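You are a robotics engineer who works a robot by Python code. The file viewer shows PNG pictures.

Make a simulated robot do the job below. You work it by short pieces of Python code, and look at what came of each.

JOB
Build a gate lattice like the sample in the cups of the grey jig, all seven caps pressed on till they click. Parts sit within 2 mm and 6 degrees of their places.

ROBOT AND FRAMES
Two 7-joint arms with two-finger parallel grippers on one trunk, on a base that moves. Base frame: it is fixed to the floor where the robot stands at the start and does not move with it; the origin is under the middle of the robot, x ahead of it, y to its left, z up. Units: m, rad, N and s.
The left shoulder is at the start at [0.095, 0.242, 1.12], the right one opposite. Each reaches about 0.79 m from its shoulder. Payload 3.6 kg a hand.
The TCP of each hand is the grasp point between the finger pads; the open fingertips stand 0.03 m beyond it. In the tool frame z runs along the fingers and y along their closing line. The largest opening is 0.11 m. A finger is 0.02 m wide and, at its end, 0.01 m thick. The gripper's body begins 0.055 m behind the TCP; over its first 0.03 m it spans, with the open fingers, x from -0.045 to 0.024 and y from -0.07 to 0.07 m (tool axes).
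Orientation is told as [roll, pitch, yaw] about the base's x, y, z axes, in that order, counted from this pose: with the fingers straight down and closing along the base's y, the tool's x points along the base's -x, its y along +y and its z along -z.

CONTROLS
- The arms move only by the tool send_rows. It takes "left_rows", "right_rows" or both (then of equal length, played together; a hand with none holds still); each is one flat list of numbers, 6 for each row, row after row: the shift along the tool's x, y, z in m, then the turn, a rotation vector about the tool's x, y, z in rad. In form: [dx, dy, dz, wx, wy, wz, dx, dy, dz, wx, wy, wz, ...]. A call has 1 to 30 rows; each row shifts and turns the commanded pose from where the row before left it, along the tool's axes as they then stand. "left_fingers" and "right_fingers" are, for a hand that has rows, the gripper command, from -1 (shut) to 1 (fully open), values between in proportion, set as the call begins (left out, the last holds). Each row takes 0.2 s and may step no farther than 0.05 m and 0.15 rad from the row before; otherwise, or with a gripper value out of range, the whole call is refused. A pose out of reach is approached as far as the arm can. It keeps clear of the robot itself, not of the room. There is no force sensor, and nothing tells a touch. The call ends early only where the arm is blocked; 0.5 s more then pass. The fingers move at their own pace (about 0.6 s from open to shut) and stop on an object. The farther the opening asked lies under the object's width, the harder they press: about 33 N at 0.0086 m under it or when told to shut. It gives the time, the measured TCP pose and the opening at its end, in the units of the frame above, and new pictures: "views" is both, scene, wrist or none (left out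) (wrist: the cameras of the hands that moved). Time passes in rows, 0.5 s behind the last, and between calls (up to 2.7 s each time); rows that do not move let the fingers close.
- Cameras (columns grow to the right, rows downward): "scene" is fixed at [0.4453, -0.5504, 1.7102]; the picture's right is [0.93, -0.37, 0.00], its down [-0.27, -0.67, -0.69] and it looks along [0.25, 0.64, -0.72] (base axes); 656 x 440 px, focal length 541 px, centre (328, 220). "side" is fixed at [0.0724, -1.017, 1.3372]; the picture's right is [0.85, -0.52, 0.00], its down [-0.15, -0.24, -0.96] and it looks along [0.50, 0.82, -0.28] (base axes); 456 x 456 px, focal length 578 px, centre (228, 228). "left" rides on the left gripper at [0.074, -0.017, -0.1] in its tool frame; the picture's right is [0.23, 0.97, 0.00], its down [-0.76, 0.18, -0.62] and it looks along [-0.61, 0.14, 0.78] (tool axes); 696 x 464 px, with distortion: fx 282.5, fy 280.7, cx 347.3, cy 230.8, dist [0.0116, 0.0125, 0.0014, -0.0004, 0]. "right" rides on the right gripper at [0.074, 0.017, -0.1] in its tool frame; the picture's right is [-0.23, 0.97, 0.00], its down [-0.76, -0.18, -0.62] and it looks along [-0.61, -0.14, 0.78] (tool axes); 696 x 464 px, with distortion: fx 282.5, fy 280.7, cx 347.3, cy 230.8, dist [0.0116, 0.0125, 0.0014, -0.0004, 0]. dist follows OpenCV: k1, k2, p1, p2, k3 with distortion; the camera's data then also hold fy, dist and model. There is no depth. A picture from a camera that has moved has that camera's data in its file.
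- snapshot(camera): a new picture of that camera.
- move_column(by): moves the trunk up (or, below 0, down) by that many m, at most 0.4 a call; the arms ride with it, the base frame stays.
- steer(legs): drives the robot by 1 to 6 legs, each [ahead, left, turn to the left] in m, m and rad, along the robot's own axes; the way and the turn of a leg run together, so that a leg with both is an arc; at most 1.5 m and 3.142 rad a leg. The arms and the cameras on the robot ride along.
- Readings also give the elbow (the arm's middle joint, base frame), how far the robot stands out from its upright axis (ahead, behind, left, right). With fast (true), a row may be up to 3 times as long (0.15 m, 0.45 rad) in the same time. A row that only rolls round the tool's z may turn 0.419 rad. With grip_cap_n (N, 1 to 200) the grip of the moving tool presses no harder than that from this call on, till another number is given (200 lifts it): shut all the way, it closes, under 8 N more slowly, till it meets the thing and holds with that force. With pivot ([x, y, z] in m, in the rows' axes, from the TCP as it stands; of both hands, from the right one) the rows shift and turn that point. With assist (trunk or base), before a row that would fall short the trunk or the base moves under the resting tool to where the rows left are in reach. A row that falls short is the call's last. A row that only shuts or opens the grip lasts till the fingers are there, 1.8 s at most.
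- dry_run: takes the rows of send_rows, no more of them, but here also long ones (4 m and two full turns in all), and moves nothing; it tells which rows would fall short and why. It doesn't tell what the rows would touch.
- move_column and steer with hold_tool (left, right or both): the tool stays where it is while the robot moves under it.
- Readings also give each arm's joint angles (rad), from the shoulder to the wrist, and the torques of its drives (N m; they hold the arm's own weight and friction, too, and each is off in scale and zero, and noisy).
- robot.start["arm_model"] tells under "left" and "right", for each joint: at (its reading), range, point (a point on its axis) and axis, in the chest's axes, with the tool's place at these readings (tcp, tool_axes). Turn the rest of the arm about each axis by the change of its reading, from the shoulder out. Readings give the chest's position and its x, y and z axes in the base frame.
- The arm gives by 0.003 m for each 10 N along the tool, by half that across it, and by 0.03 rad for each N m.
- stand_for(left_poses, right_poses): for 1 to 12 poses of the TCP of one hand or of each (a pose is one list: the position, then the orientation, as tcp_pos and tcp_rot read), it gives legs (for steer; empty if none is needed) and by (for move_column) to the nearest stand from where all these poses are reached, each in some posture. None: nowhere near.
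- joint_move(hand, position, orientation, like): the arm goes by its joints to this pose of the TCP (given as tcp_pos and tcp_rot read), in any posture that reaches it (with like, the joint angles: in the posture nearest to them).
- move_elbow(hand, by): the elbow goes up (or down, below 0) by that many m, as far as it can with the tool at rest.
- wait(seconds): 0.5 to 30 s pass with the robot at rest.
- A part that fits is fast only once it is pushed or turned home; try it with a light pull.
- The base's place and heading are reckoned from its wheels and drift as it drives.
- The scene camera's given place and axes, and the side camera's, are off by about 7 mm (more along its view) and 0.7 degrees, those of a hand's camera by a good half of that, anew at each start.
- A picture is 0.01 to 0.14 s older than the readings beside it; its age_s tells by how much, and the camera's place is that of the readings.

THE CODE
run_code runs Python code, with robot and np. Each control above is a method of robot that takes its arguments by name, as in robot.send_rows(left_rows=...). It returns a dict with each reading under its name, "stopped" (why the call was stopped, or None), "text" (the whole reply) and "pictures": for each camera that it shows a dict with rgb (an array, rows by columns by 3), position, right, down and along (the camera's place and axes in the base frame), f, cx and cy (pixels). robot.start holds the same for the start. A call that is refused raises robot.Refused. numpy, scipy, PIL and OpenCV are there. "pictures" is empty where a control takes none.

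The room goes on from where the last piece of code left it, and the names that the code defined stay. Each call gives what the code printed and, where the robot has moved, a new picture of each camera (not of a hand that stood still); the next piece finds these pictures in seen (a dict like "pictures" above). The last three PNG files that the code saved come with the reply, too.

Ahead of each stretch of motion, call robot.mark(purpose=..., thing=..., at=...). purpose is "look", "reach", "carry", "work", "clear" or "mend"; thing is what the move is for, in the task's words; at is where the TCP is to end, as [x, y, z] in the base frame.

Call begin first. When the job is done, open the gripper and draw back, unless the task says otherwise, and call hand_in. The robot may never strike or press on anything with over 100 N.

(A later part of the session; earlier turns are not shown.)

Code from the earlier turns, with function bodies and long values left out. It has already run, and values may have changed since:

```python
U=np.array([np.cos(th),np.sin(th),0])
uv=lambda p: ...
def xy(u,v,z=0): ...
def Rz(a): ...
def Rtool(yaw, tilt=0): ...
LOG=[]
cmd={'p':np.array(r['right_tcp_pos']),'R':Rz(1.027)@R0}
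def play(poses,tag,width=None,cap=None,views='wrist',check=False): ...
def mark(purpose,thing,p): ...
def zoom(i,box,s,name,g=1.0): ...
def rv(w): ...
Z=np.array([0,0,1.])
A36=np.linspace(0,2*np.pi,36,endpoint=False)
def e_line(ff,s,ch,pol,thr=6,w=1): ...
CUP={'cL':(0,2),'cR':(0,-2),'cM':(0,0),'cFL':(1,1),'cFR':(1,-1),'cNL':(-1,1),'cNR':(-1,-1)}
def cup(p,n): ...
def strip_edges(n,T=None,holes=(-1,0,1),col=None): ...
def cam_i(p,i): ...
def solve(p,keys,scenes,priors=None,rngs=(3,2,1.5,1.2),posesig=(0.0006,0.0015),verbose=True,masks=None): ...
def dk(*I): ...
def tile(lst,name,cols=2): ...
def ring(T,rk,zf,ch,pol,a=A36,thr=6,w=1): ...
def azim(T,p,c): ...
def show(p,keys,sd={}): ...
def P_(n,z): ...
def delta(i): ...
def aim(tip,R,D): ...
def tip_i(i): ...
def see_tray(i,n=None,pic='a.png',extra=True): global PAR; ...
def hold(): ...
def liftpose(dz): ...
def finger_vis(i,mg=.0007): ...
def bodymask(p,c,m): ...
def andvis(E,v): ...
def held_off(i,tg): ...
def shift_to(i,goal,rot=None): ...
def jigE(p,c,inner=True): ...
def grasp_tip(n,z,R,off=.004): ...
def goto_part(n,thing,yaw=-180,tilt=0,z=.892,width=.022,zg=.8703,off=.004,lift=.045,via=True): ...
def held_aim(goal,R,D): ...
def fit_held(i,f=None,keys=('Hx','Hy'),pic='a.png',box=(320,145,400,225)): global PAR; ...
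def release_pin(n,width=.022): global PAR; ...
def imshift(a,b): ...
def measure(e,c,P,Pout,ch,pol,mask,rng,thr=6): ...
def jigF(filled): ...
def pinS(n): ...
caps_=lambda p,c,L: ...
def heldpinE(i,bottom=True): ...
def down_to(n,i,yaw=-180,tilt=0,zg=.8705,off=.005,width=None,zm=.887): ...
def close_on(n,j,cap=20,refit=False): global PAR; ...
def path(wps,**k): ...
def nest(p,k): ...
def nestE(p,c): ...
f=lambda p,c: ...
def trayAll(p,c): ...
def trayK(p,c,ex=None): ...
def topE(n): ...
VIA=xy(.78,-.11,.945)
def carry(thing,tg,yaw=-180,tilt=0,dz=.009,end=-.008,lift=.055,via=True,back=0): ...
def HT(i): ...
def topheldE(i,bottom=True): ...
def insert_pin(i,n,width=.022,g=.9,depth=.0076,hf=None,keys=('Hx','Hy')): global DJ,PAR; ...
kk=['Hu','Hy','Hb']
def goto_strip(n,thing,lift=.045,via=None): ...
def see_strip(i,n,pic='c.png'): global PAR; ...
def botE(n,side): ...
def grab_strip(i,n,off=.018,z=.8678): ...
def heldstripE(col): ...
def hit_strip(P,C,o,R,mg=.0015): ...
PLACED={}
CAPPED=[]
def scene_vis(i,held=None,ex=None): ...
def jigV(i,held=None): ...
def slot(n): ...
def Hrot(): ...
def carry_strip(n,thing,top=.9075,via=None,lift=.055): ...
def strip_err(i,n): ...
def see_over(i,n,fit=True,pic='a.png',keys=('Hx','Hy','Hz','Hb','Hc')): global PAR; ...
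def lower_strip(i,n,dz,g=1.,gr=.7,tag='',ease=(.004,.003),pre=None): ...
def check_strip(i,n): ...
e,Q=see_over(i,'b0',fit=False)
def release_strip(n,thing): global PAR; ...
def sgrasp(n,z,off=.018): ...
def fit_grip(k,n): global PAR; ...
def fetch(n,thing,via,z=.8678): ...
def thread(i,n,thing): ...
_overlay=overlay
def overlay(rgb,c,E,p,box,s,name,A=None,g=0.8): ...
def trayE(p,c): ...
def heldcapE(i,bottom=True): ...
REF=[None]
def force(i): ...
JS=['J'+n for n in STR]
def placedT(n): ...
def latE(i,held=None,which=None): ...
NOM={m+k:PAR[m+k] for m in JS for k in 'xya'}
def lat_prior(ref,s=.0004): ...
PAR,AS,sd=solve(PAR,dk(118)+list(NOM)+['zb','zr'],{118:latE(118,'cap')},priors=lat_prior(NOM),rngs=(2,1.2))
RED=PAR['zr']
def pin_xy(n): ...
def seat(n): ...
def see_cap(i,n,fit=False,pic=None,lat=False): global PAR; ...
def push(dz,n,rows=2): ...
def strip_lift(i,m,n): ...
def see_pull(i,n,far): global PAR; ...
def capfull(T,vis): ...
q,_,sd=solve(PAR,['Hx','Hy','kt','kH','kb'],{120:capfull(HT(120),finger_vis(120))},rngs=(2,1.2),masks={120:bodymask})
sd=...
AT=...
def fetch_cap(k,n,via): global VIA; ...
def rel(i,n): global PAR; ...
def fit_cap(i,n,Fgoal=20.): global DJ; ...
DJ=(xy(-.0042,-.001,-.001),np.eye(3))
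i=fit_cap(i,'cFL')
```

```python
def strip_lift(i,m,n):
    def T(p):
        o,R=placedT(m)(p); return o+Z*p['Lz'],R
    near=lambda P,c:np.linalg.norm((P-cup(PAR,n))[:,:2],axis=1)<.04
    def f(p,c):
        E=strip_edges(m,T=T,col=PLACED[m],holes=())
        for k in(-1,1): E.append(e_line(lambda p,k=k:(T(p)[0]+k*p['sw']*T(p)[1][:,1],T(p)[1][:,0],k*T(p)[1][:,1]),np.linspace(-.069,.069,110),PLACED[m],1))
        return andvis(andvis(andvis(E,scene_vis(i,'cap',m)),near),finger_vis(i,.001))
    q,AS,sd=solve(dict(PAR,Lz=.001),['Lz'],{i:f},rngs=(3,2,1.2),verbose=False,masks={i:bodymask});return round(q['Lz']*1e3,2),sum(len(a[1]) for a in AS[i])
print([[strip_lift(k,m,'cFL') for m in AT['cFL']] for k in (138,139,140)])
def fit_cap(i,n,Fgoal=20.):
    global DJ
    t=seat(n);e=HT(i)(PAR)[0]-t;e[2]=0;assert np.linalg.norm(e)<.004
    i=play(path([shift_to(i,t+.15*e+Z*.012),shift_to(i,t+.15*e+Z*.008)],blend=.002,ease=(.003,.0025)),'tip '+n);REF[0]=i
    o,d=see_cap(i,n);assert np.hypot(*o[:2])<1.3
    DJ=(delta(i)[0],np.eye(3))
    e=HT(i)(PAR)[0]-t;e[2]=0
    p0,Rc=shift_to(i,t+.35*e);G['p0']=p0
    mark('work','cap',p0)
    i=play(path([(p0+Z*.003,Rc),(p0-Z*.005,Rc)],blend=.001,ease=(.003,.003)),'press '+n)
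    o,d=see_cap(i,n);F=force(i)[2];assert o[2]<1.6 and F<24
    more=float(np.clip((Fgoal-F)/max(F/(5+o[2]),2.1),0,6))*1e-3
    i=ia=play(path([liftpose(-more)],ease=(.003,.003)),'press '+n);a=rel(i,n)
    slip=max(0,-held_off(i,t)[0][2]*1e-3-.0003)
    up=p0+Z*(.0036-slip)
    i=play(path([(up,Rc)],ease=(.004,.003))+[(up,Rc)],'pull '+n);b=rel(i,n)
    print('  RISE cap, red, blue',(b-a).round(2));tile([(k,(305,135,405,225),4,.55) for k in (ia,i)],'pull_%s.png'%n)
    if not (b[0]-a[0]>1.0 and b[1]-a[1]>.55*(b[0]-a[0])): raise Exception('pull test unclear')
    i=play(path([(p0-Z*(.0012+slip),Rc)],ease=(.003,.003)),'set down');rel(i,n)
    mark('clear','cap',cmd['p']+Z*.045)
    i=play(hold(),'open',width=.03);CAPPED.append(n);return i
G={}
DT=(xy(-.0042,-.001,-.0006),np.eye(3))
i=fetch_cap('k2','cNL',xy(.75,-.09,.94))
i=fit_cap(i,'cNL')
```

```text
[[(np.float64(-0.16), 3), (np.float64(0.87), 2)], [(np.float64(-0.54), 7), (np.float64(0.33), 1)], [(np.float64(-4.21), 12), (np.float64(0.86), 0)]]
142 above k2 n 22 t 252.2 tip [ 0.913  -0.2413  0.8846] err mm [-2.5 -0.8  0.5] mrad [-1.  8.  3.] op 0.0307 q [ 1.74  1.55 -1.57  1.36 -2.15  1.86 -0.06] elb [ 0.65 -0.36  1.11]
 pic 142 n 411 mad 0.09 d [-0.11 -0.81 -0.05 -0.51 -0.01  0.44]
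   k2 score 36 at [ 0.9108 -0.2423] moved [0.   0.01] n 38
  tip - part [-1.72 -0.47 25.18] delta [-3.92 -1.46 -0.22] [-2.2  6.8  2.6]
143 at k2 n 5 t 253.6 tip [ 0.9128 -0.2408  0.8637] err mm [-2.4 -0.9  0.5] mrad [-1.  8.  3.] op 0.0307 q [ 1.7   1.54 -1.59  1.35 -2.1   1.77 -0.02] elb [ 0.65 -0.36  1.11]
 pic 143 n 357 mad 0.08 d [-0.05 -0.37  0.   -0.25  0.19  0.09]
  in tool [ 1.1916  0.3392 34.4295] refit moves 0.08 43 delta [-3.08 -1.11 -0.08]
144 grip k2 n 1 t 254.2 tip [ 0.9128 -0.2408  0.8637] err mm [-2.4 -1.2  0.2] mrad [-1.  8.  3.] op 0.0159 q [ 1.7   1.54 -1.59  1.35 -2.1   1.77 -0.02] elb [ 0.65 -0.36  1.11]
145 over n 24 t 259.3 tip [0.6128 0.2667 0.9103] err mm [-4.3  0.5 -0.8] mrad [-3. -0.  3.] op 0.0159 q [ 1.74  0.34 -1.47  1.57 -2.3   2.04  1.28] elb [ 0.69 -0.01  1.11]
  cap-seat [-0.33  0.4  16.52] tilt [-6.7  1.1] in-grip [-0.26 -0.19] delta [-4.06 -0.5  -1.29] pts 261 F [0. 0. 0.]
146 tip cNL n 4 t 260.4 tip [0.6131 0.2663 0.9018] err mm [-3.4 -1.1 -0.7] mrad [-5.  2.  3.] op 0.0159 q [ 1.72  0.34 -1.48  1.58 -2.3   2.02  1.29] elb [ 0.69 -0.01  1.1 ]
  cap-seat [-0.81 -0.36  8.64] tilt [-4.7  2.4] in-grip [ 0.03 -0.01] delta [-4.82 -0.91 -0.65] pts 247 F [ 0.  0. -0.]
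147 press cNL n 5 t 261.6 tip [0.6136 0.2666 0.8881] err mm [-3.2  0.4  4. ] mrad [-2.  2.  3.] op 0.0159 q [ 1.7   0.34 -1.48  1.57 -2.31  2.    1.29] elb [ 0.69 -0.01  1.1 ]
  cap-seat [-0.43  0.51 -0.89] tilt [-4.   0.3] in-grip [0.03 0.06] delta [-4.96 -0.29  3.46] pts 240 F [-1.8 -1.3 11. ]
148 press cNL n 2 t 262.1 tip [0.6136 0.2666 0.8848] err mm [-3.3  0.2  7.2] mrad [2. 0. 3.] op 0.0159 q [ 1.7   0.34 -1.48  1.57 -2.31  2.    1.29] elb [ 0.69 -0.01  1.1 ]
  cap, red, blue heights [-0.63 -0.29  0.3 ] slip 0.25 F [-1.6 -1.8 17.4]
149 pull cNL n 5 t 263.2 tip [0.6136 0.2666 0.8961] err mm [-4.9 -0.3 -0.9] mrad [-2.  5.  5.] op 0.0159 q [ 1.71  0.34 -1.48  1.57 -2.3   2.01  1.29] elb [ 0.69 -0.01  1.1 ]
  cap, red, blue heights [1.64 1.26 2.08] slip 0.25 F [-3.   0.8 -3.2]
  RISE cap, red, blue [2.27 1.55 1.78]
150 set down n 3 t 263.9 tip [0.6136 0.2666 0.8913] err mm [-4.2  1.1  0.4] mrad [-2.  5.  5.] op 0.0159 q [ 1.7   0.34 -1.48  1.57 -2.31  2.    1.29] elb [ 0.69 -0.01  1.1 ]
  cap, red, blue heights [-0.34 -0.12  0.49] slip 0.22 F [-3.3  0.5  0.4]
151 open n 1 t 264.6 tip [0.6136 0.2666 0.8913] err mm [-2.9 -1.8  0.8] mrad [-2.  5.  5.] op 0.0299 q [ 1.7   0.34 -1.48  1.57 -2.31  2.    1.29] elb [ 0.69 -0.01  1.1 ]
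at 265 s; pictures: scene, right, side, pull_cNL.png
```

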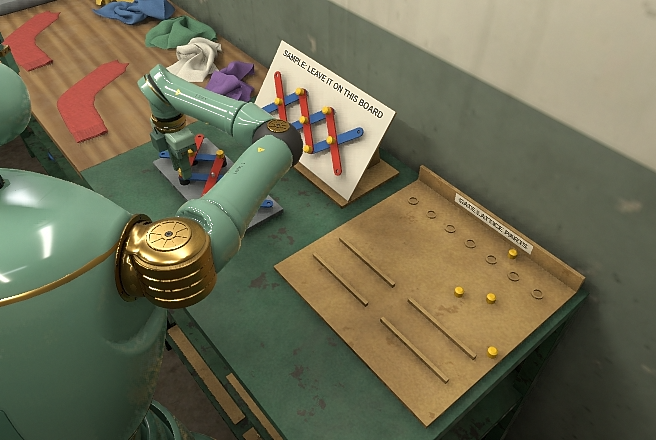

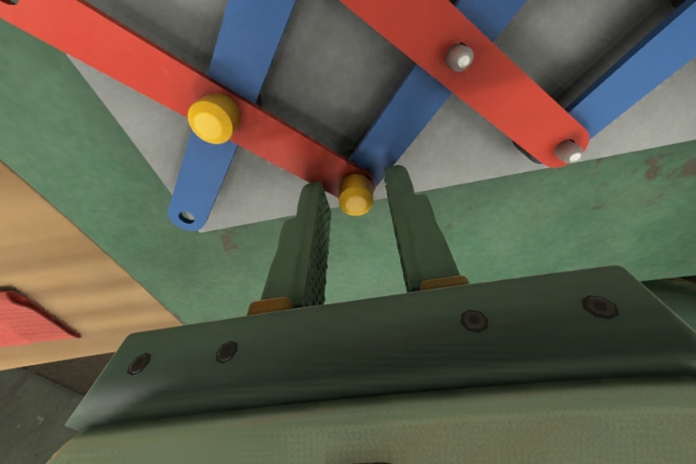

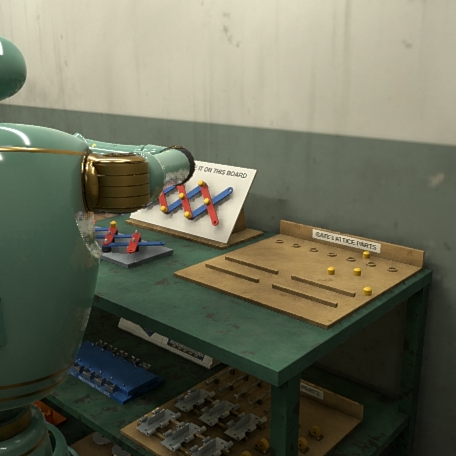

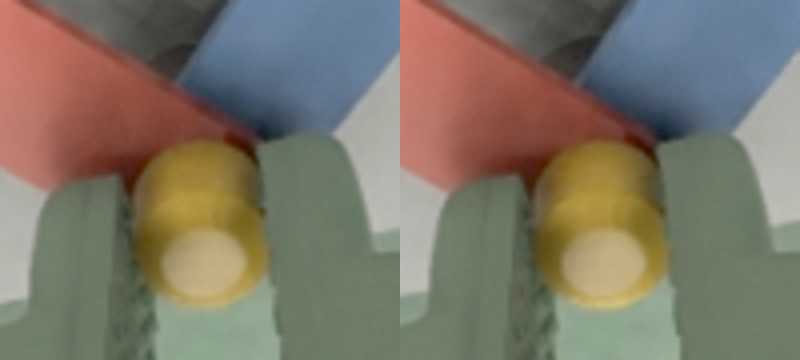

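```python
DT=(xy(-.0036,-.0012,-.0002),np.eye(3))
i=fetch_cap('k3','cM',xy(.73,-.11,.94))
i=fit_cap(i,'cM')
i=fetch_cap('k4','cNR',xy(.73,-.12,.94))
i=fit_cap(i,'cNR')
```

```text
152 above k3 n 24 t 269.6 tip [ 0.8566 -0.3448  0.8842] err mm [-2.6  0.8  1.1] mrad [-2.  5.  5.] op 0.0299 q [ 1.73  1.84 -1.58  1.5  -2.13  1.83 -0.2 ] elb [ 0.58 -0.42  1.12]
 pic 152 n 64 mad 0.07 d [ 0.15 -0.56  0.05 -0.23 -0.14 -0.12]
   k3 score 34 at [ 0.8551 -0.3462] moved [ 0.06 -0.16] n 41
  tip - part [-1.83  1.02 25.52] delta [-3.37 -0.34  0.52] [-2.6  5.   2.9]
153 at k3 n 5 t 270.9 tip [ 0.8565 -0.3459  0.863 ] err mm [-2.8  1.2  0.8] mrad [-2.  5.  5.] op 0.0299 q [ 1.73  1.84 -1.65  1.5  -2.08  1.74 -0.16] elb [ 0.58 -0.43  1.12]
 pic 153 n 59 mad 0.09 d [ 0.39 -1.4  -0.21 -0.75 -0.33 -0.3 ]
  in tool [ 2.8707  0.2633 34.4383] refit moves 0.09 45 delta [-4.22 -0.07  0.67]
154 grip k3 n 1 t 271.5 tip [ 0.8565 -0.3459  0.863 ] err mm [-2.5  1.1  1.1] mrad [-2.  5.  5.] op 0.0161 q [ 1.73  1.84 -1.65  1.49 -2.08  1.74 -0.16] elb [ 0.58 -0.42  1.12]
155 over n 24 t 276.4 tip [0.6611 0.217  0.9096] err mm [-2.7  0.8 -0.3] mrad [-3.  5.  2.] op 0.0161 q [ 1.72  0.52 -1.45  1.67 -2.31  2.05  1.18] elb [ 0.71 -0.07  1.11]
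  cap-seat [ 0.42  1.2  17.39] tilt [0.  0.3] in-grip [-0.23 -0.05] delta [-4.1   0.23  0.25] pts 469 F [0. 0. 0.]
156 tip cM n 4 t 277.5 tip [0.6607 0.216  0.9002] err mm [-3.7 -1.1 -1.3] mrad [-0.  5.  3.] op 0.0161 q [ 1.7   0.53 -1.45  1.68 -2.31  2.04  1.19] elb [ 0.71 -0.07  1.1 ]
  cap-seat [ 0.41 -0.88  7.12] tilt [-0.9 -1.3] in-grip [ 0.04 -0.01] delta [-3.76 -0.85 -0.64] pts 462 F [ 0.  0. -0.]
157 press cM n 4 t 278.4 tip [0.6604 0.2165 0.8881] err mm [-3.8  0.1  5.6] mrad [-2. -4.  1.] op 0.0161 q [ 1.68  0.53 -1.45  1.68 -2.33  2.02  1.2 ] elb [ 0.71 -0.07  1.09]
  cap-seat [-0.37 -0.19  0.48] tilt [-6.9 -2.4] in-grip [ 0.08 -0.01] delta [-4.29 -0.72  4.82] pts 443 F [ 2.8 -0.6 10.7]
158 press cM n 3 t 279.1 tip [0.6604 0.2165 0.8837] err mm [-3.7  0.5  9.8] mrad [-2. -2.  1.] op 0.0161 q [ 1.68  0.53 -1.45  1.68 -2.33  2.02  1.2 ] elb [ 0.71 -0.07  1.09]
  cap, red, blue heights [0.47 0.02 0.49] slip 0.10 F [ 0.6 -3.8 22.2]
159 pull cM n 5 t 280.2 tip [0.6604 0.2165 0.8967] err mm [-3.4 -0.8 -0.9] mrad [-2.  5.  4.] op 0.0161 q [ 1.69  0.53 -1.45  1.68 -2.32  2.03  1.19] elb [ 0.71 -0.07  1.1 ]
  cap, red, blue heights [2.29 1.24 2.64] slip 0.07 F [ 0.6  1.4 -5.3]
  RISE cap, red, blue [1.82 1.22 2.15]
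160 set down n 3 t 280.9 tip [0.6604 0.2165 0.8919] err mm [-3.4 -0.9  1.1] mrad [-0.  1.  2.] op 0.0161 q [ 1.68  0.53 -1.45  1.68 -2.32  2.02  1.2 ] elb [ 0.71 -0.07  1.09]
  cap, red, blue heights [0.73 0.41 0.62] slip 0.13 F [1.3 0.2 2.6]
161 open n 1 t 281.6 tip [0.6604 0.2165 0.8919] err mm [-4.5  0.   0.7] mrad [-2.  1.  2.] op 0.0299 q [ 1.68  0.53 -1.45  1.68 -2.32  2.02  1.2 ] elb [ 0.72 -0.07  1.09]
162 above k4 n 24 t 286.5 tip [ 0.8913 -0.3933  0.8842] err mm [-3.9  1.1  1.8] mrad [-2.  1.  2.] op 0.0299 q [ 1.64  1.76 -1.51  1.19 -2.09  1.82 -0.42] elb [ 0.6  -0.41  1.13]
 pic 162 n 171 mad 0.07 d [ 0.22 -1.01 -0.63 -0.83  0.32 -0.34]
   k4 score 35 at [ 0.8897 -0.3946] moved [-0.04 -0.05] n 37
  tip - part [-2.54  0.99 25.52] delta [-4.18 -0.26  0.52] [-1.8  1.8  1.6]
163 at k4 n 5 t 287.8 tip [ 0.8919 -0.3943  0.863 ] err mm [-4.  -0.2  0.3] mrad [-2.  1.  2.] op 0.0299 q [ 1.63  1.76 -1.58  1.18 -2.01  1.72 -0.38] elb [ 0.6  -0.41  1.12]
 pic 163 n 122 mad 0.07 d [-0.13 -0.4  -0.05 -0.04  0.02 -0.08]
  in tool [ 2.5308 -0.5737 33.7459] refit moves 0.10 41 delta [-4.7  -0.83 -0.03]
164 grip k4 n 1 t 288.4 tip [ 0.8919 -0.3943  0.863 ] err mm [-3.6 -0.1  0.8] mrad [-2.  1.  2.] op 0.0162 q [ 1.63  1.75 -1.58  1.18 -2.01  1.73 -0.39] elb [ 0.6  -0.41  1.12]
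165 over n 25 t 293.5 tip [0.6106 0.1677 0.9089] err mm [-4.3  0.2  1.2] mrad [-2.  3.  2.] op 0.0162 q [ 1.72  0.63 -1.45  2.   -2.27  2.05  1.39] elb [ 0.72 -0.09  1.1 ]
  cap-seat [-0.97  0.32 17.82] tilt [1.4 0.2] in-grip [0.04 0.01] delta [-4.78 -0.43  0.69] pts 343 F [0. 0. 0.]
166 tip cNR n 4 t 294.6 tip [0.6114 0.1674 0.8991] err mm [-3.8 -1.1  2.2] mrad [-2.  1.  2.] op 0.0162 q [ 1.7   0.64 -1.46  2.   -2.29  2.04  1.4 ] elb [ 0.72 -0.1   1.1 ]
  cap-seat [ 0.02 -0.7   8.05] tilt [ 0.6 -0.3] in-grip [-0.02  0.01] delta [-4.62 -1.19  0.74] pts 329 F [ 0.  0. -0.]
167 press cNR n 5 t 295.6 tip [0.6114 0.1678 0.8861] err mm [-3.4 -1.5  5.6] mrad [0. 0. 2.] op 0.0162 q [ 1.68  0.63 -1.46  1.99 -2.3   2.02  1.4 ] elb [ 0.72 -0.1   1.09]
  cap-seat [-0.22 -0.14  0.4 ] tilt [-1.8 -2.9] in-grip [-0.01 -0.03] delta [-4.85 -1.08  6.13] pts 317 F [-0.4 -0.6 12.7]
168 press cNR n 2 t 296.2 tip [0.6114 0.1678 0.8829] err mm [-3.5 -1.3  8.7] mrad [-2. -0.  3.] op 0.0162 q [ 1.68  0.63 -1.46  1.99 -2.3   2.02  1.4 ] elb [ 0.72 -0.1   1.09]
  cap, red, blue heights [ 0.51 -0.09  0.28] slip 0.18 F [ 0.2 -2.9 24.8]
169 pull cNR n 5 t 297.3 tip [0.6114 0.1678 0.8947] err mm [-4.8  0.5 -0.7] mrad [-3.  3.  1.] op 0.0162 q [ 1.69  0.63 -1.46  1.99 -2.29  2.03  1.4 ] elb [ 0.72 -0.1   1.09]
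  cap, red, blue heights [1.7  0.54 0.82] slip 0.26 F [-0.9 -0.4 -2.4]
  RISE cap, red, blue [1.18 0.63 0.54]
Traceback (most recent call last):
  File "code81", line 6, in <module>
    i=fit_cap(i,'cNR')
  File "code80", line 29, in fit_cap
    if not (b[0]-a[0]>1.0 and b[1]-a[1]>.55*(b[0]-a[0])): raise Exception('pull test unclear')
                                                          ^^^^^^^^^^^^^^^^^^^^^^^^^^^^^^^^^^^^
Exception: pull test unclear
at 297 s; pictures: scene, right, side, pull_cM.png, pull_cNR.png
```

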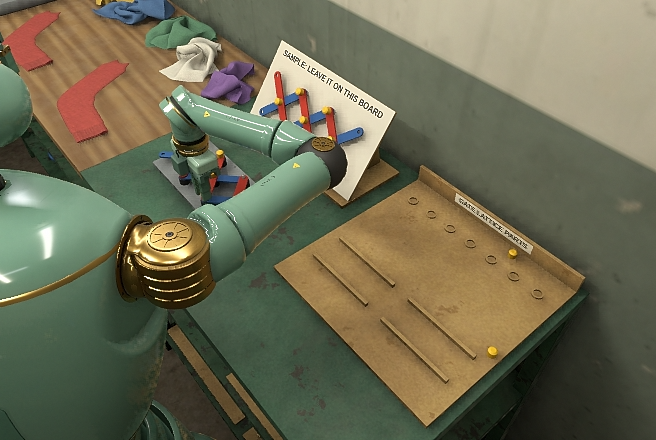

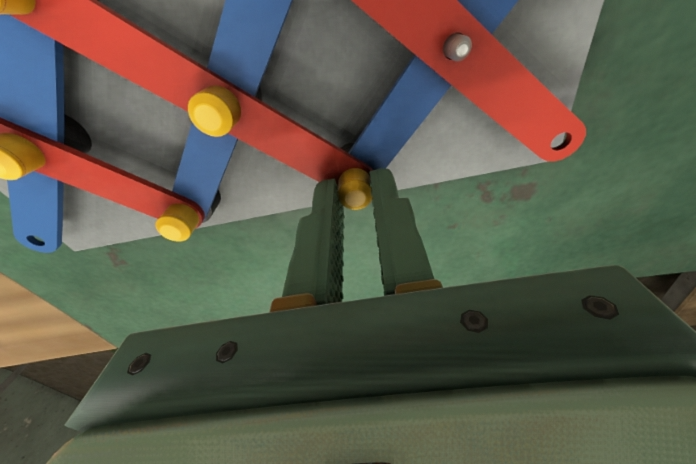

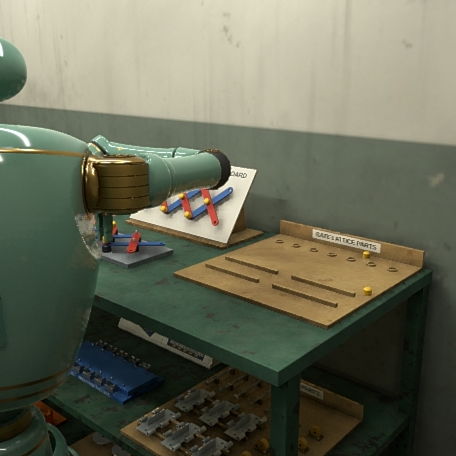

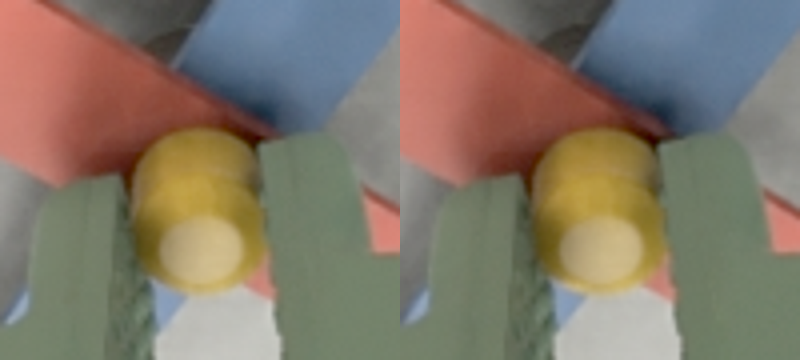

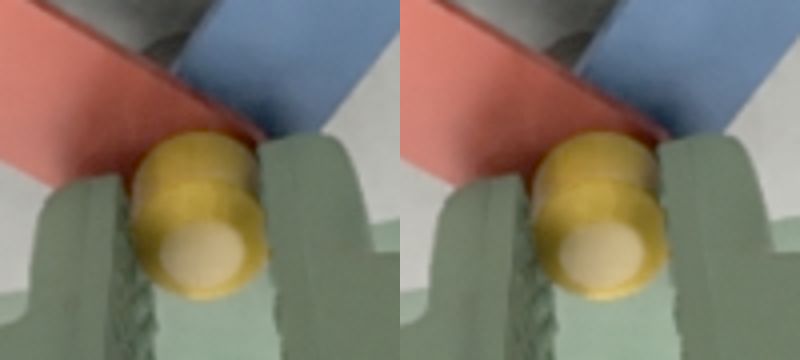

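```python
p0=cmd['p'].copy()
i=play([(p0+Z*.0016,cmd['R'].copy())]*3,'pull cNR');b=rel(i,'cNR')
def finish(n,slip=0):
    i=play(path([(G['p0']-Z*(.0012+slip),cmd['R'].copy())],ease=(.003,.003)),'set down');rel(i,n)
    mark('clear','cap',cmd['p']+Z*.045)
    i=play(hold(),'open',width=.03);CAPPED.append(n);return i
if b[0]-1.7>1 and b[1]-.54>.6*(b[0]-1.7) and b[2]-.82>.6*(b[0]-1.7): finish('cNR')
```

```text
170 pull cNR n 3 t 298.0 tip [0.6114 0.1678 0.8963] err mm [-3.4 -1.2  0. ] mrad [-3.  5.  1.] op 0.0162 q [ 1.69  0.63 -1.46  1.99 -2.29  2.03  1.4 ] elb [ 0.72 -0.1   1.09]
  cap, red, blue heights [3.46 1.43 1.89] slip 0.19 F [-1.6 -1.  -3.5]
at 298 s; pictures: scene, side
```

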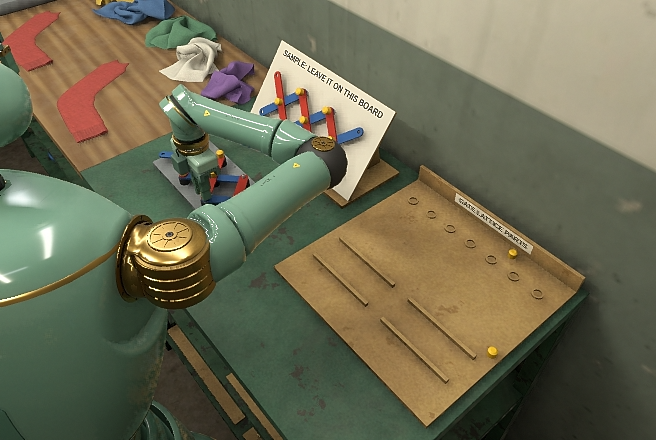

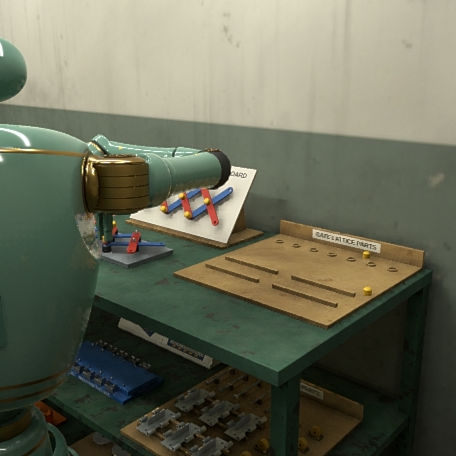

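```python
finish('cNR')
def fit_cap(i,n,Fgoal=20.,lift=.0044):
    global DJ
    t=seat(n);e=HT(i)(PAR)[0]-t;e[2]=0;assert np.linalg.norm(e)<.004
    i=play(path([shift_to(i,t+.15*e+Z*.012),shift_to(i,t+.15*e+Z*.008)],blend=.002,ease=(.003,.0025)),'tip '+n);REF[0]=i
    o,d=see_cap(i,n);assert np.hypot(*o[:2])<1.3
    DJ=(delta(i)[0],np.eye(3))
    e=HT(i)(PAR)[0]-t;e[2]=0
    p0,Rc=shift_to(i,t+.35*e);G['p0']=p0
    mark('work','cap',p0)
    i=play(path([(p0+Z*.003,Rc),(p0-Z*.005,Rc)],blend=.001,ease=(.003,.003)),'press '+n)
    o,d=see_cap(i,n);F=force(i)[2];assert o[2]<1.6 and F<24
    more=float(np.clip((Fgoal-F)/max(F/(5+o[2]),2.4),0,6))*1e-3
    i=ia=play(path([liftpose(-more)],ease=(.003,.003)),'press '+n);a=rel(i,n)
    up=p0+Z*lift
    i=play(path([(up,Rc)],ease=(.004,.003))+[(up,Rc)],'pull '+n);b=rel(i,n)
    print('  RISE cap, red, blue',(b-a).round(2));tile([(k,(315,135,395,220),6,.55) for k in (ia,i)],'pull_%s.png'%n)
    return i
DT=(xy(-.004,-.0008,.0002),np.eye(3));DJ=(xy(-.0043,-.0007,0),np.eye(3))
i=fetch_cap('k5','cFR',xy(.74,-.13,.94))
i=fit_cap(i,'cFR')
```

```text
171 set down n 3 t 298.7 tip [0.6114 0.1678 0.8899] err mm [-5.3 -0.1  2.1] mrad [ 0. -2.  1.] op 0.0162 q [ 1.69  0.63 -1.46  1.99 -2.3   2.02  1.41] elb [ 0.72 -0.1   1.09]
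  cap, red, blue heights [ 0.64 -0.13  0.31] slip 0.24 F [ 1.2 -0.1  3.4]
172 open n 1 t 299.3 tip [0.6114 0.1678 0.8899] err mm [-4.8  0.3 -0.6] mrad [-1. -2.  1.] op 0.0301 q [ 1.68  0.63 -1.47  1.99 -2.3   2.02  1.41] elb [ 0.72 -0.1   1.09]
173 above k5 n 25 t 304.6 tip [ 0.8023 -0.4673  0.8838] err mm [-3.1 -0.3  2.4] mrad [-1. -0.  1.] op 0.0301 q [ 1.71  2.08 -1.58  1.41 -2.09  1.81 -0.52] elb [ 0.51 -0.45  1.13]
 pic 173 n 27 mad 0.09 d [-0.17 -0.33 -0.28 -0.85 -0.41  0.84]
   k5 score 36 at [ 0.8001 -0.4679] moved [-0.21  0.22] n 38
  tip - part [-1.9  -0.39 26.47] delta [-4.11 -0.97  1.87] [-1.9 -0.7  0.6]
174 at k5 n 5 t 305.8 tip [ 0.8022 -0.4669  0.8616] err mm [-4.7 -0.8  2.2] mrad [0. 0. 1.] op 0.0301 q [ 1.74  2.08 -1.66  1.4  -2.06  1.74 -0.48] elb [ 0.51 -0.45  1.12]
 pic 174 n 21 mad 0.09 d [ 0.12 -0.03 -0.4  -0.78 -0.71 -0.17]
  in tool [ 2.3265 -0.1251 34.3028] refit moves 0.06 41 delta [-4.44 -1.09  1.87]
175 grip k5 n 1 t 306.3 tip [ 0.8022 -0.4669  0.8616] err mm [-4.3 -0.7  1.8] mrad [-1. -0.  1.] op 0.0155 q [ 1.74  2.08 -1.66  1.4  -2.06  1.74 -0.48] elb [ 0.51 -0.45  1.12]
176 over n 25 t 311.6 tip [0.7105 0.1671 0.9088] err mm [-3.8  0.6 -0.1] mrad [-1. -0.  1.] op 0.0155 q [ 1.74  0.71 -1.46  1.73 -2.27  2.03  1.06] elb [ 0.73 -0.12  1.11]
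  cap-seat [ 0.35 -0.49 16.23] tilt [ 1. -0.] in-grip [-0.6  -0.06] delta [-3.33 -1.18 -0.27] pts 462 F [0. 0. 0.]
177 tip cFR n 4 t 312.6 tip [0.7102 0.1675 0.9006] err mm [-3.1 -0.4 -0.1] mrad [-1. -0.  1.] op 0.0155 q [ 1.72  0.71 -1.46  1.73 -2.28  2.01  1.07] elb [ 0.73 -0.12  1.1 ]
  cap-seat [-0.84  0.28  8.43] tilt [0.4 0.3] in-grip [ 0.   -0.03] delta [-4.23 -0.82  0.16] pts 449 F [ 0.  0. -0.]
178 press cFR n 5 t 313.7 tip [0.7107 0.1673 0.8872] err mm [-4.5 -0.8  5.3] mrad [-1. -2.  1.] op 0.0155 q [ 1.7   0.71 -1.47  1.72 -2.29  2.    1.08] elb [ 0.73 -0.12  1.1 ]
  cap-seat [-0.28 -0.   -0.5 ] tilt [-3.1 -0.1] in-grip [ 0.06 -0.15] delta [-4.23 -0.92  4.65] pts 374 F [-0.3 -2.3 10.3]
179 press cFR n 3 t 314.4 tip [0.7107 0.1673 0.8832] err mm [-4.6 -0.6  9.1] mrad [ 2. -7. -0.] op 0.0155 q [ 1.7   0.71 -1.47  1.72 -2.29  1.99  1.08] elb [ 0.73 -0.12  1.1 ]
  cap, red, blue heights [-0.56  0.18  0.74] slip 0.11 F [ 0.1 -2.5 18.5]
180 pull cFR n 5 t 315.8 tip [0.7107 0.1673 0.8966] err mm [-5.1  0.2 -0.7] mrad [-1. -1.  2.] op 0.0155 q [ 1.71  0.71 -1.46  1.73 -2.29  2.    1.08] elb [ 0.73 -0.12  1.1 ]
  cap, red, blue heights [3.01 0.81 1.  ] slip 0.14 F [-0.6  0.5 -3.6]
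  RISE cap, red, blue [3.57 0.63 0.26]
at 316 s; pictures: scene, right, side, pull_cFR.png
```

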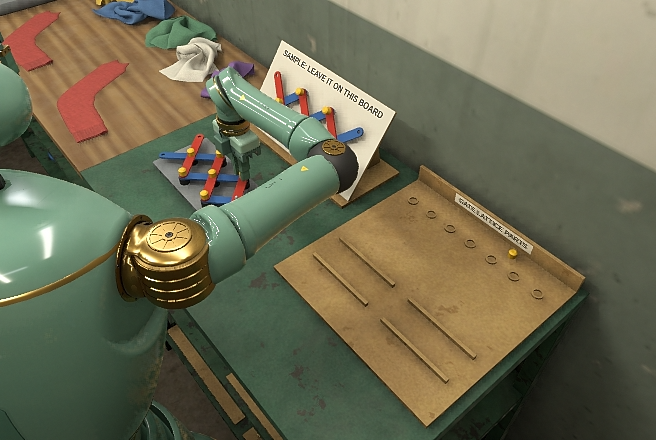

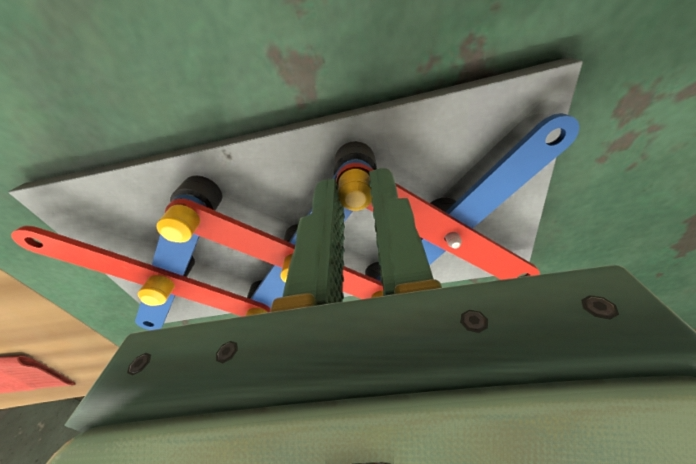

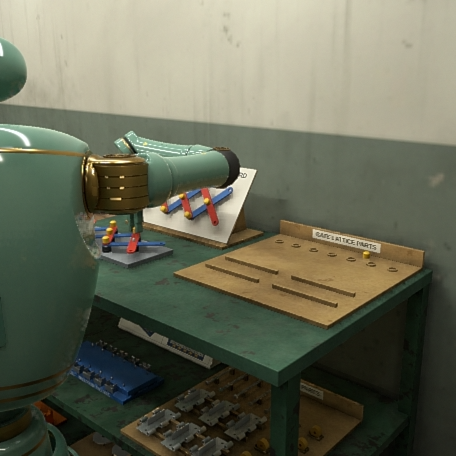

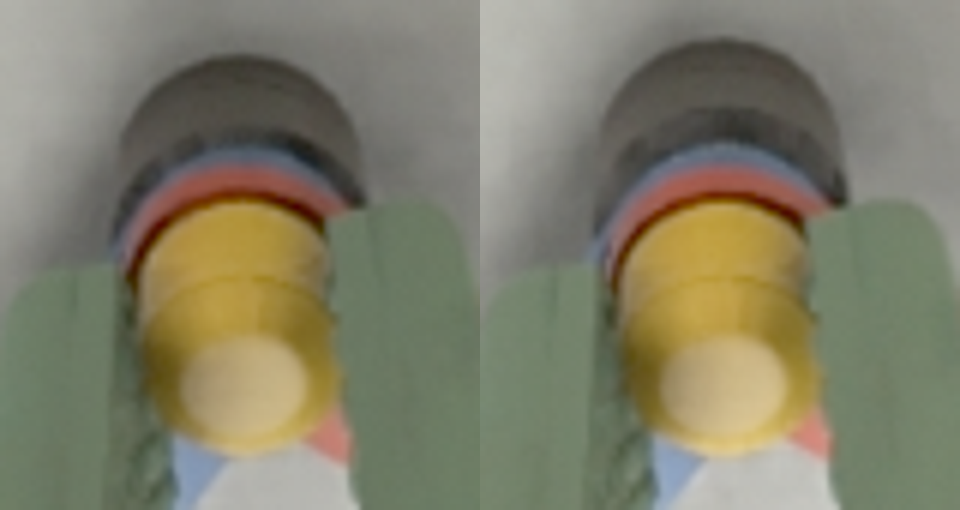

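```python
finish('cFR');REF[0]=None
TL=21;R=Rtool(-180,TL);DT=(xy(-.0036,-.0008,0),np.eye(3))
g=grasp_tip('k6',.8648,R,-.001)
mark('reach','cap',aim(g,R,DT)[0]);h=g+Z*.022-U*.002
i=play(path([liftpose(.045),aim(xy(.77,-.11,.945),Rtool(-180,10),DT),aim(h+Z*.03-U*.012,R,DT),aim(h,R,DT)],blend=.025,ease=(.008,.005)),'above k6',width=.03,check=True)
see_tray(i,'k6',None,False)
D=(delta(i)[0],np.eye(3));g=grasp_tip('k6',.8648,R,-.001)
j=play(path([aim(g+Z*.012,R,D),aim(g,R,D)],blend=.005,ease=(.005,.004)),'at k6',check=True)
PAR['Hu']=0.
k=close_on('k6',j,cap=200);assert .013<LOG[k]['op']<.018
print(uv(tip_i(j)-P_('k6',PAR['tz2']))*1e3)
VIA=xy(.77,-.11,.95);DJ=(xy(-.0042,-.0006,0),np.eye(3))
i=carry('cap',seat('cR'),tilt=TL,dz=.0175,end=0,lift=.06,back=.005)
HU=R.T@U
PAR,AS,sd=solve(PAR,dk(i)+list(NOM),{i:latE(i,'cap')},priors=lat_prior({a:PAR[a] for a in NOM},.0003),rngs=(3,1.2))
def topcapE(i,bottom=True):
    return lambda p,c:andvis([ring(HT(i),'kr',lambda p:p['kh'],'yb',1,np.linspace(0,6.28,60),thr=6),ring(HT(i),'kt',lambda p:p['kH'],'b',1,A36,thr=4)],finger_vis(i))
PAR,A2,sd=solve(PAR,['Hu','Hy'],{i:topcapE(i)},rngs=(3,2,1.2),masks={i:bodymask});show(PAR,['Hu','Hy'],sd);print(held_off(i,seat('cR')))
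_overlay(LOG[i]['pic']['rgb'],cam_i(PAR,i),topcapE(i)(PAR,cam_i(PAR,i)),PAR,(315,150,395,225),7,'a.png',A2[i],g=.7);
```

```text
181 set down n 3 t 316.6 tip [0.7107 0.1673 0.891 ] err mm [-3.7 -0.2  0.7] mrad [-3.  1.  2.] op 0.0155 q [ 1.7   0.71 -1.47  1.73 -2.29  2.    1.08] elb [ 0.73 -0.12  1.1 ]
  cap, red, blue heights [-0.34 -3.18  0.31] slip 0.15 F [-0.8 -1.2  1.1]
182 open n 1 t 317.2 tip [0.7107 0.1673 0.891 ] err mm [-4.2 -0.   0.7] mrad [-3.  1.  2.] op 0.0304 q [ 1.7   0.71 -1.47  1.73 -2.29  2.    1.08] elb [ 0.73 -0.12  1.1 ]
183 above k6 n 23 t 322.1 tip [ 1.0135 -0.3515  0.8868] err mm [-2.9 -0.1 -0.1] mrad [-3.  9. -2.] op 0.0304 q [ 1.62  1.57 -1.49  1.01 -1.97  1.35 -0.2 ] elb [ 0.64 -0.37  1.11]
 pic 183 n 386 mad 0.09 d [ 0.1  -0.94  1.05 -0.66 -1.22  0.42]
   k6 score 37 at [ 1.011  -0.3524] moved [ 0.08 -0.06] n 36
  tip - part [-1.39 -0.92 28.12] delta [-3.9  -1.78  0.52] [-4.5  6.8 -2.3]
184 at k6 n 5 t 323.5 tip [ 1.0159 -0.3506  0.8643] err mm [-3.1 -0.8 -0.5] mrad [-3.  7. -2.] op 0.0304 q [ 1.57  1.55 -1.52  0.98 -1.89  1.26 -0.18] elb [ 0.65 -0.36  1.11]
 pic 184 n 334 mad 0.08 d [ 0.31 -0.28  0.25 -0.68 -0.98  0.29]
  in tool [-2.7119  0.7264 34.2225] refit moves 0.17 21 delta [-3.86 -1.04 -0.18]
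185 grip k6 n 1 t 324.0 tip [ 1.0159 -0.3506  0.8643] err mm [-2.6 -1.8  0.9] mrad [-5.  9. -3.] op 0.0154 q [ 1.57  1.55 -1.52  0.98 -1.89  1.26 -0.18] elb [ 0.65 -0.36  1.11]
[1.0466 0.7454 5.7173]
186 over n 24 t 329.1 tip [0.6637 0.118  0.9105] err mm [-4.  -1.2 -0.6] mrad [-5.  7. -3.] op 0.0154 q [ 1.83  0.75 -1.61  2.22 -2.62  2.19  1.4 ] elb [ 0.73 -0.13  1.12]
 pic 186 n 440 mad 0.10 d [-0.14  0.38  0.82  0.86 -0.08  0.54]
 pic 186 n 64 mad 0.47 d [-0.14  0.38  0.82  0.86 -0.08  0.54]
Hu -0.06(0.05), Hy -0.15(0.08)
(array([-0.1741, -0.1305, 17.9243]), array([ 0.3514, -0.9989]))
at 329 s; pictures: scene, right, side, a.png
```

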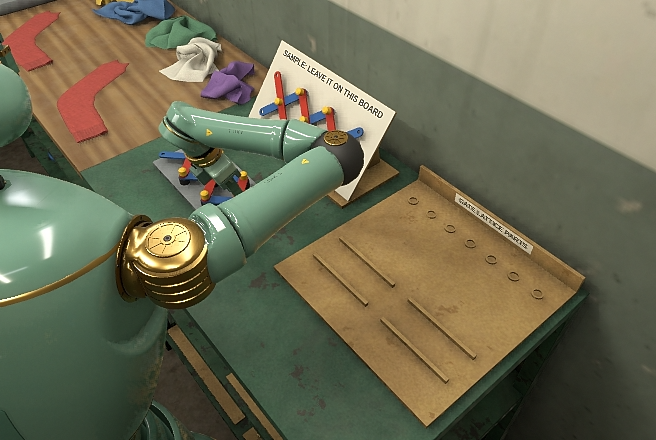

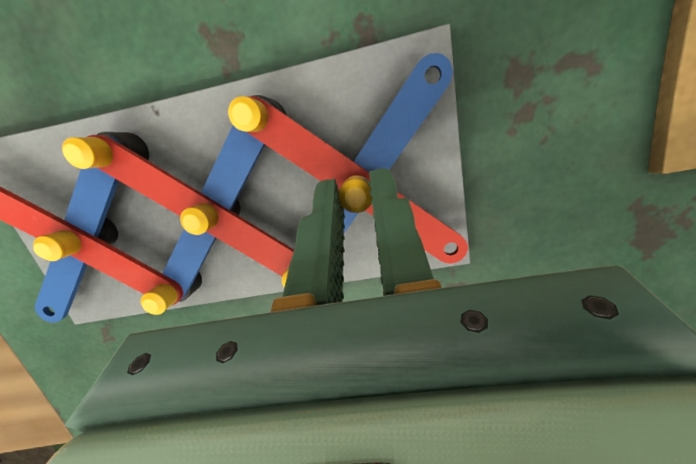

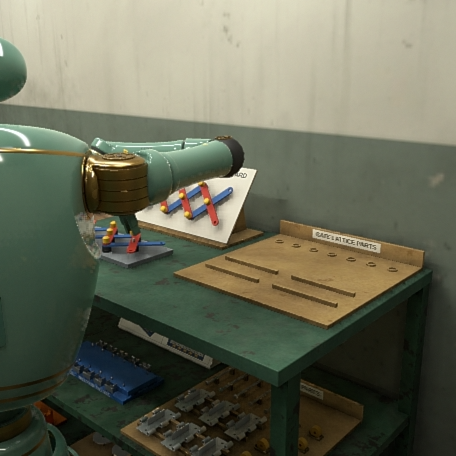

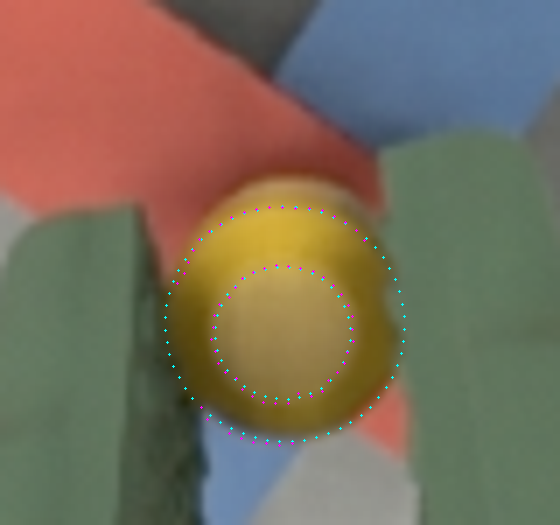

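```python
heldcapE0=heldcapE;heldcapE=topcapE
def whole_lift(i,m,n):
    def T(p):
        o,R=placedT(m)(p); return o+Z*p['Lz'],R@rv([0,p['Lb'],0])
    free={'Jb0':(-1,),'Jb2':(1,),'Jr0':(1,),'Jr2':(-1,)}.get(m,())
    f=lambda p,c:andvis(strip_edges(m,T=T,col=PLACED[m],holes=free),scene_vis(i,'cap',m))
    q,AS,sd=solve(dict(PAR,Lz=0.,Lb=0.),['Lz','Lb'],{i:f},rngs=(5,3,2,1.2),verbose=False);return q['Lz']*1e3
def rel(i,n):
    global PAR
    PAR,AS,sd=solve(PAR,dk(i),{i:latE(i,'cap',['Jb0','Jr0'])},rngs=(3,1.2),verbose=False)
    r=np.array([held_off(i,seat(n))[0][2]]+[whole_lift(i,m,n) for m in AT[n]]);print('  cap, red, blue heights',r.round(2),'F',force(i).round(1));return r
i=fit_cap(186,'cR')
```

```text
187 tip cR n 4 t 330.1 tip [0.6639 0.1182 0.9005] err mm [-3.3  0.1  0.9] mrad [-5.  7. -3.] op 0.0154 q [ 1.85  0.74 -1.67  2.22 -2.58  2.12  1.46] elb [ 0.73 -0.13  1.13]
  cap-seat [ 0.54 -0.15  7.9 ] tilt [0.3 0. ] in-grip [ 0.02 -0.08] delta [-3.77 -1.    0.32] pts 434 F [ 0.  0. -0.]
188 press cR n 4 t 331.0 tip [0.6635 0.1183 0.8876] err mm [-3.9 -0.1  5.6] mrad [-4. -1. -4.] op 0.0154 q [ 1.83  0.74 -1.68  2.22 -2.61  2.11  1.48] elb [ 0.73 -0.13  1.12]
  cap-seat [-0.19  0.19 -0.4 ] tilt [-5.9 -3. ] in-grip [ 0.1  -0.04] delta [-4.18 -0.77  4.93] pts 435 F [ 0.  -2.1 12.7]
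189 press cR n 2 t 331.6 tip [0.6635 0.1183 0.885 ] err mm [-4.2 -0.1  8.1] mrad [ 1. -6. -4.] op 0.0154 q [ 1.83  0.74 -1.69  2.22 -2.62  2.11  1.48] elb [ 0.73 -0.13  1.12]
  cap, red, blue heights [-0.5   0.52  0.4 ] F [ 2.1 -2.7 22.4]
190 pull cR n 5 t 332.9 tip [0.6635 0.1183 0.897 ] err mm [-4.2 -0.3 -0.4] mrad [-9.  5. -4.] op 0.0154 q [ 1.84  0.74 -1.68  2.22 -2.6   2.12  1.47] elb [ 0.73 -0.13  1.13]
  cap, red, blue heights [2.55 3.62 4.54] F [ 1.4 -0.4 -3.8]
  RISE cap, red, blue [3.06 3.1  4.14]
at 333 s; pictures: scene, right, side, pull_cR.png
```

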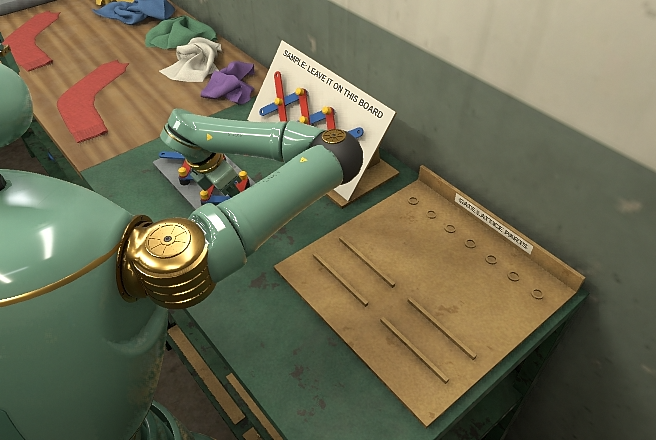

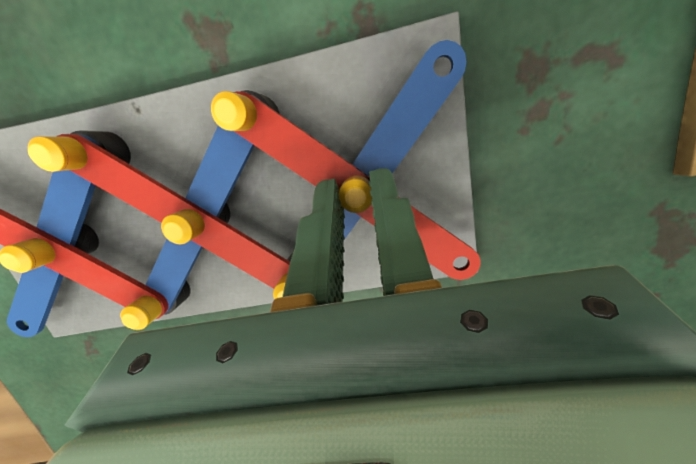

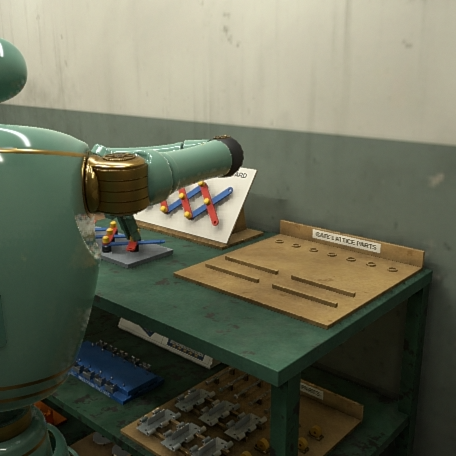

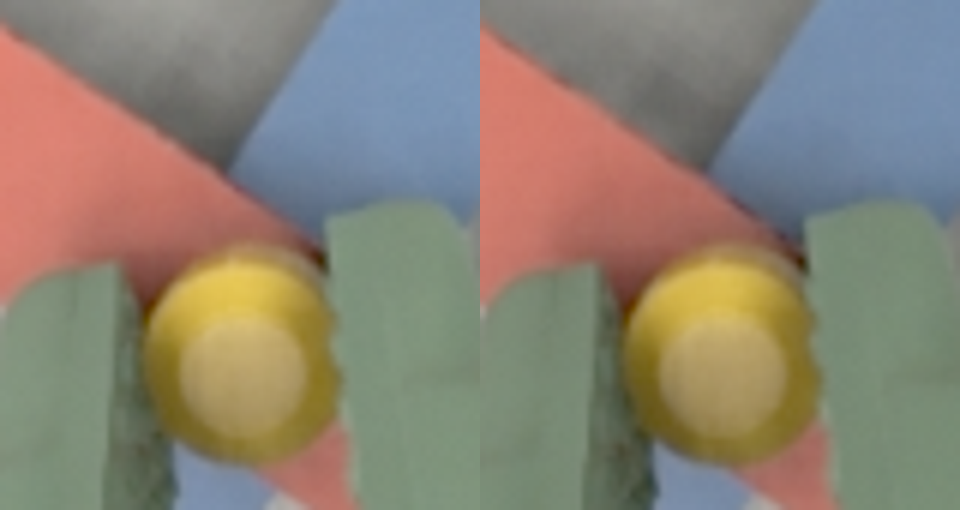

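```python
i=play(path([(G['p0']-Z*.002,cmd['R'].copy())],ease=(.003,.003)),'set down');rel(i,'cR')
end=aim(xy(.665,-.02,1.0),Rtool(-180,TL),DJ)
mark('clear','gate lattice',end[0])
i0=play(hold(),'open',width=.03);CAPPED.append('cR')
i1=play(path([liftpose(.07)],ease=(.008,.012)),'up')
i2=play(path([end],ease=(.015,.008)),'away',width=.11,check=True)
I=[i1,i2]
for k in I: PAR,AS,sd=solve(PAR,dk(k),{k:latE(k)},rngs=(3,1.2))
def ST(m): return lambda p:(np.array([p[m+'x'],p[m+'y'],p[m+'Z']]),Rz(p[m+'a'])@rv([0,p[m+'B'],0]))
def KT(n): return lambda p:(np.array([p[n+'kx'],p[n+'ky'],p[n+'kz']]),np.eye(3))
def finalE(i):
    def f(p,c):
        E=jigV(i)(p,c)
        for m in JS:
            free={'Jb0':(-1,),'Jb2':(1,),'Jr0':(1,),'Jr2':(-1,)}.get(m,())
            E+=andvis(strip_edges(m,T=ST(m),col=PLACED[m],holes=free),scene_vis(i,None,m))
        for n in CUP: E+=[ring(KT(n),'kr',lambda p:p['kh'],'yb',1,thr=8)]
        return E
    return f
Q=dict(PAR)
for m in JS: Q[m+'Z']=PAR['zb' if m[1]=='b' else 'zr'];Q[m+'B']=0.
for n in CUP: Q[n+'kx'],Q[n+'ky'],Q[n+'kz']=seat(n)
I=[i0,i1,i2];kk=[m+a for m in JS for a in 'xyaZB']+[n+a for n in CUP for a in('kx','ky','kz')]
Q,AS,sd=solve(Q,kk+dk(*I),{k:finalE(k) for k in I},rngs=(2.5,1.2))
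for m in JS:
    t,Rs=slot(m[1:]);print(m,'off mm',((ST(m)(Q)[0]-t)*1e3).round(2),'yaw deg %.2f pitch %.2f'%(np.degrees(Q[m+'a']-np.arctan2(Rs[1,0],Rs[0,0])),np.degrees(Q[m+'B'])),'sd z %.2f'%(sd[m+'Z']*1e3))
for n in CUP: print(n,'cap off mm',((KT(n)(Q)[0]-cup(PAR,n)-Z*(RED+.0008-PAR['jz']))*1e3).round(2),'sd z %.2f'%(sd[n+'kz']*1e3))
zoom(i1,(0,40,520,330),2.5,'a.png',.9)
```

```text
191 set down n 3 t 333.8 tip [0.6635 0.1183 0.8906] err mm [-4.5  0.5  2.7] mrad [-5.  3. -4.] op 0.0154 q [ 1.83  0.74 -1.68  2.22 -2.61  2.11  1.48] elb [ 0.73 -0.13  1.12]
  cap, red, blue heights [-0.28  0.39  2.39] F [ 2.  -1.4  4.1]
192 open n 1 t 334.4 tip [0.6635 0.1183 0.8906] err mm [-4.9 -1.2  1.4] mrad [-3. -1.  8.] op 0.0305 q [ 1.83  0.74 -1.68  2.22 -2.61  2.11  1.48] elb [ 0.73 -0.13  1.12]
193 up n 6 t 336.1 tip [0.6635 0.1183 0.9606] err mm [-3.9 -0.5  0.9] mrad [-3. -0.  5.] op 0.0305 q [ 1.99  0.74 -1.61  2.21 -2.48  2.21  1.37] elb [ 0.72 -0.13  1.17]
Traceback (most recent call last):
  File "code86", line 7, in <module>
    i2=play(path([end],ease=(.015,.008)),'away',width=.11,check=True)
  File "code11", line 32, in play
    if 'every row' not in t: raise Exception(t)
                             ^^^^^^^^^^^^^^^^^^
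Exception: right hand would fall short: row 6 (row 6: joint 4 at its end (1 is at the shoulder); short by 0.009 m and 0.0 rad; the last pose is in reach with the trunk moved by -0.05 m; with assist the robot looks for a place from which the rows are in reach)
at 336 s; pictures: scene, right, side
```

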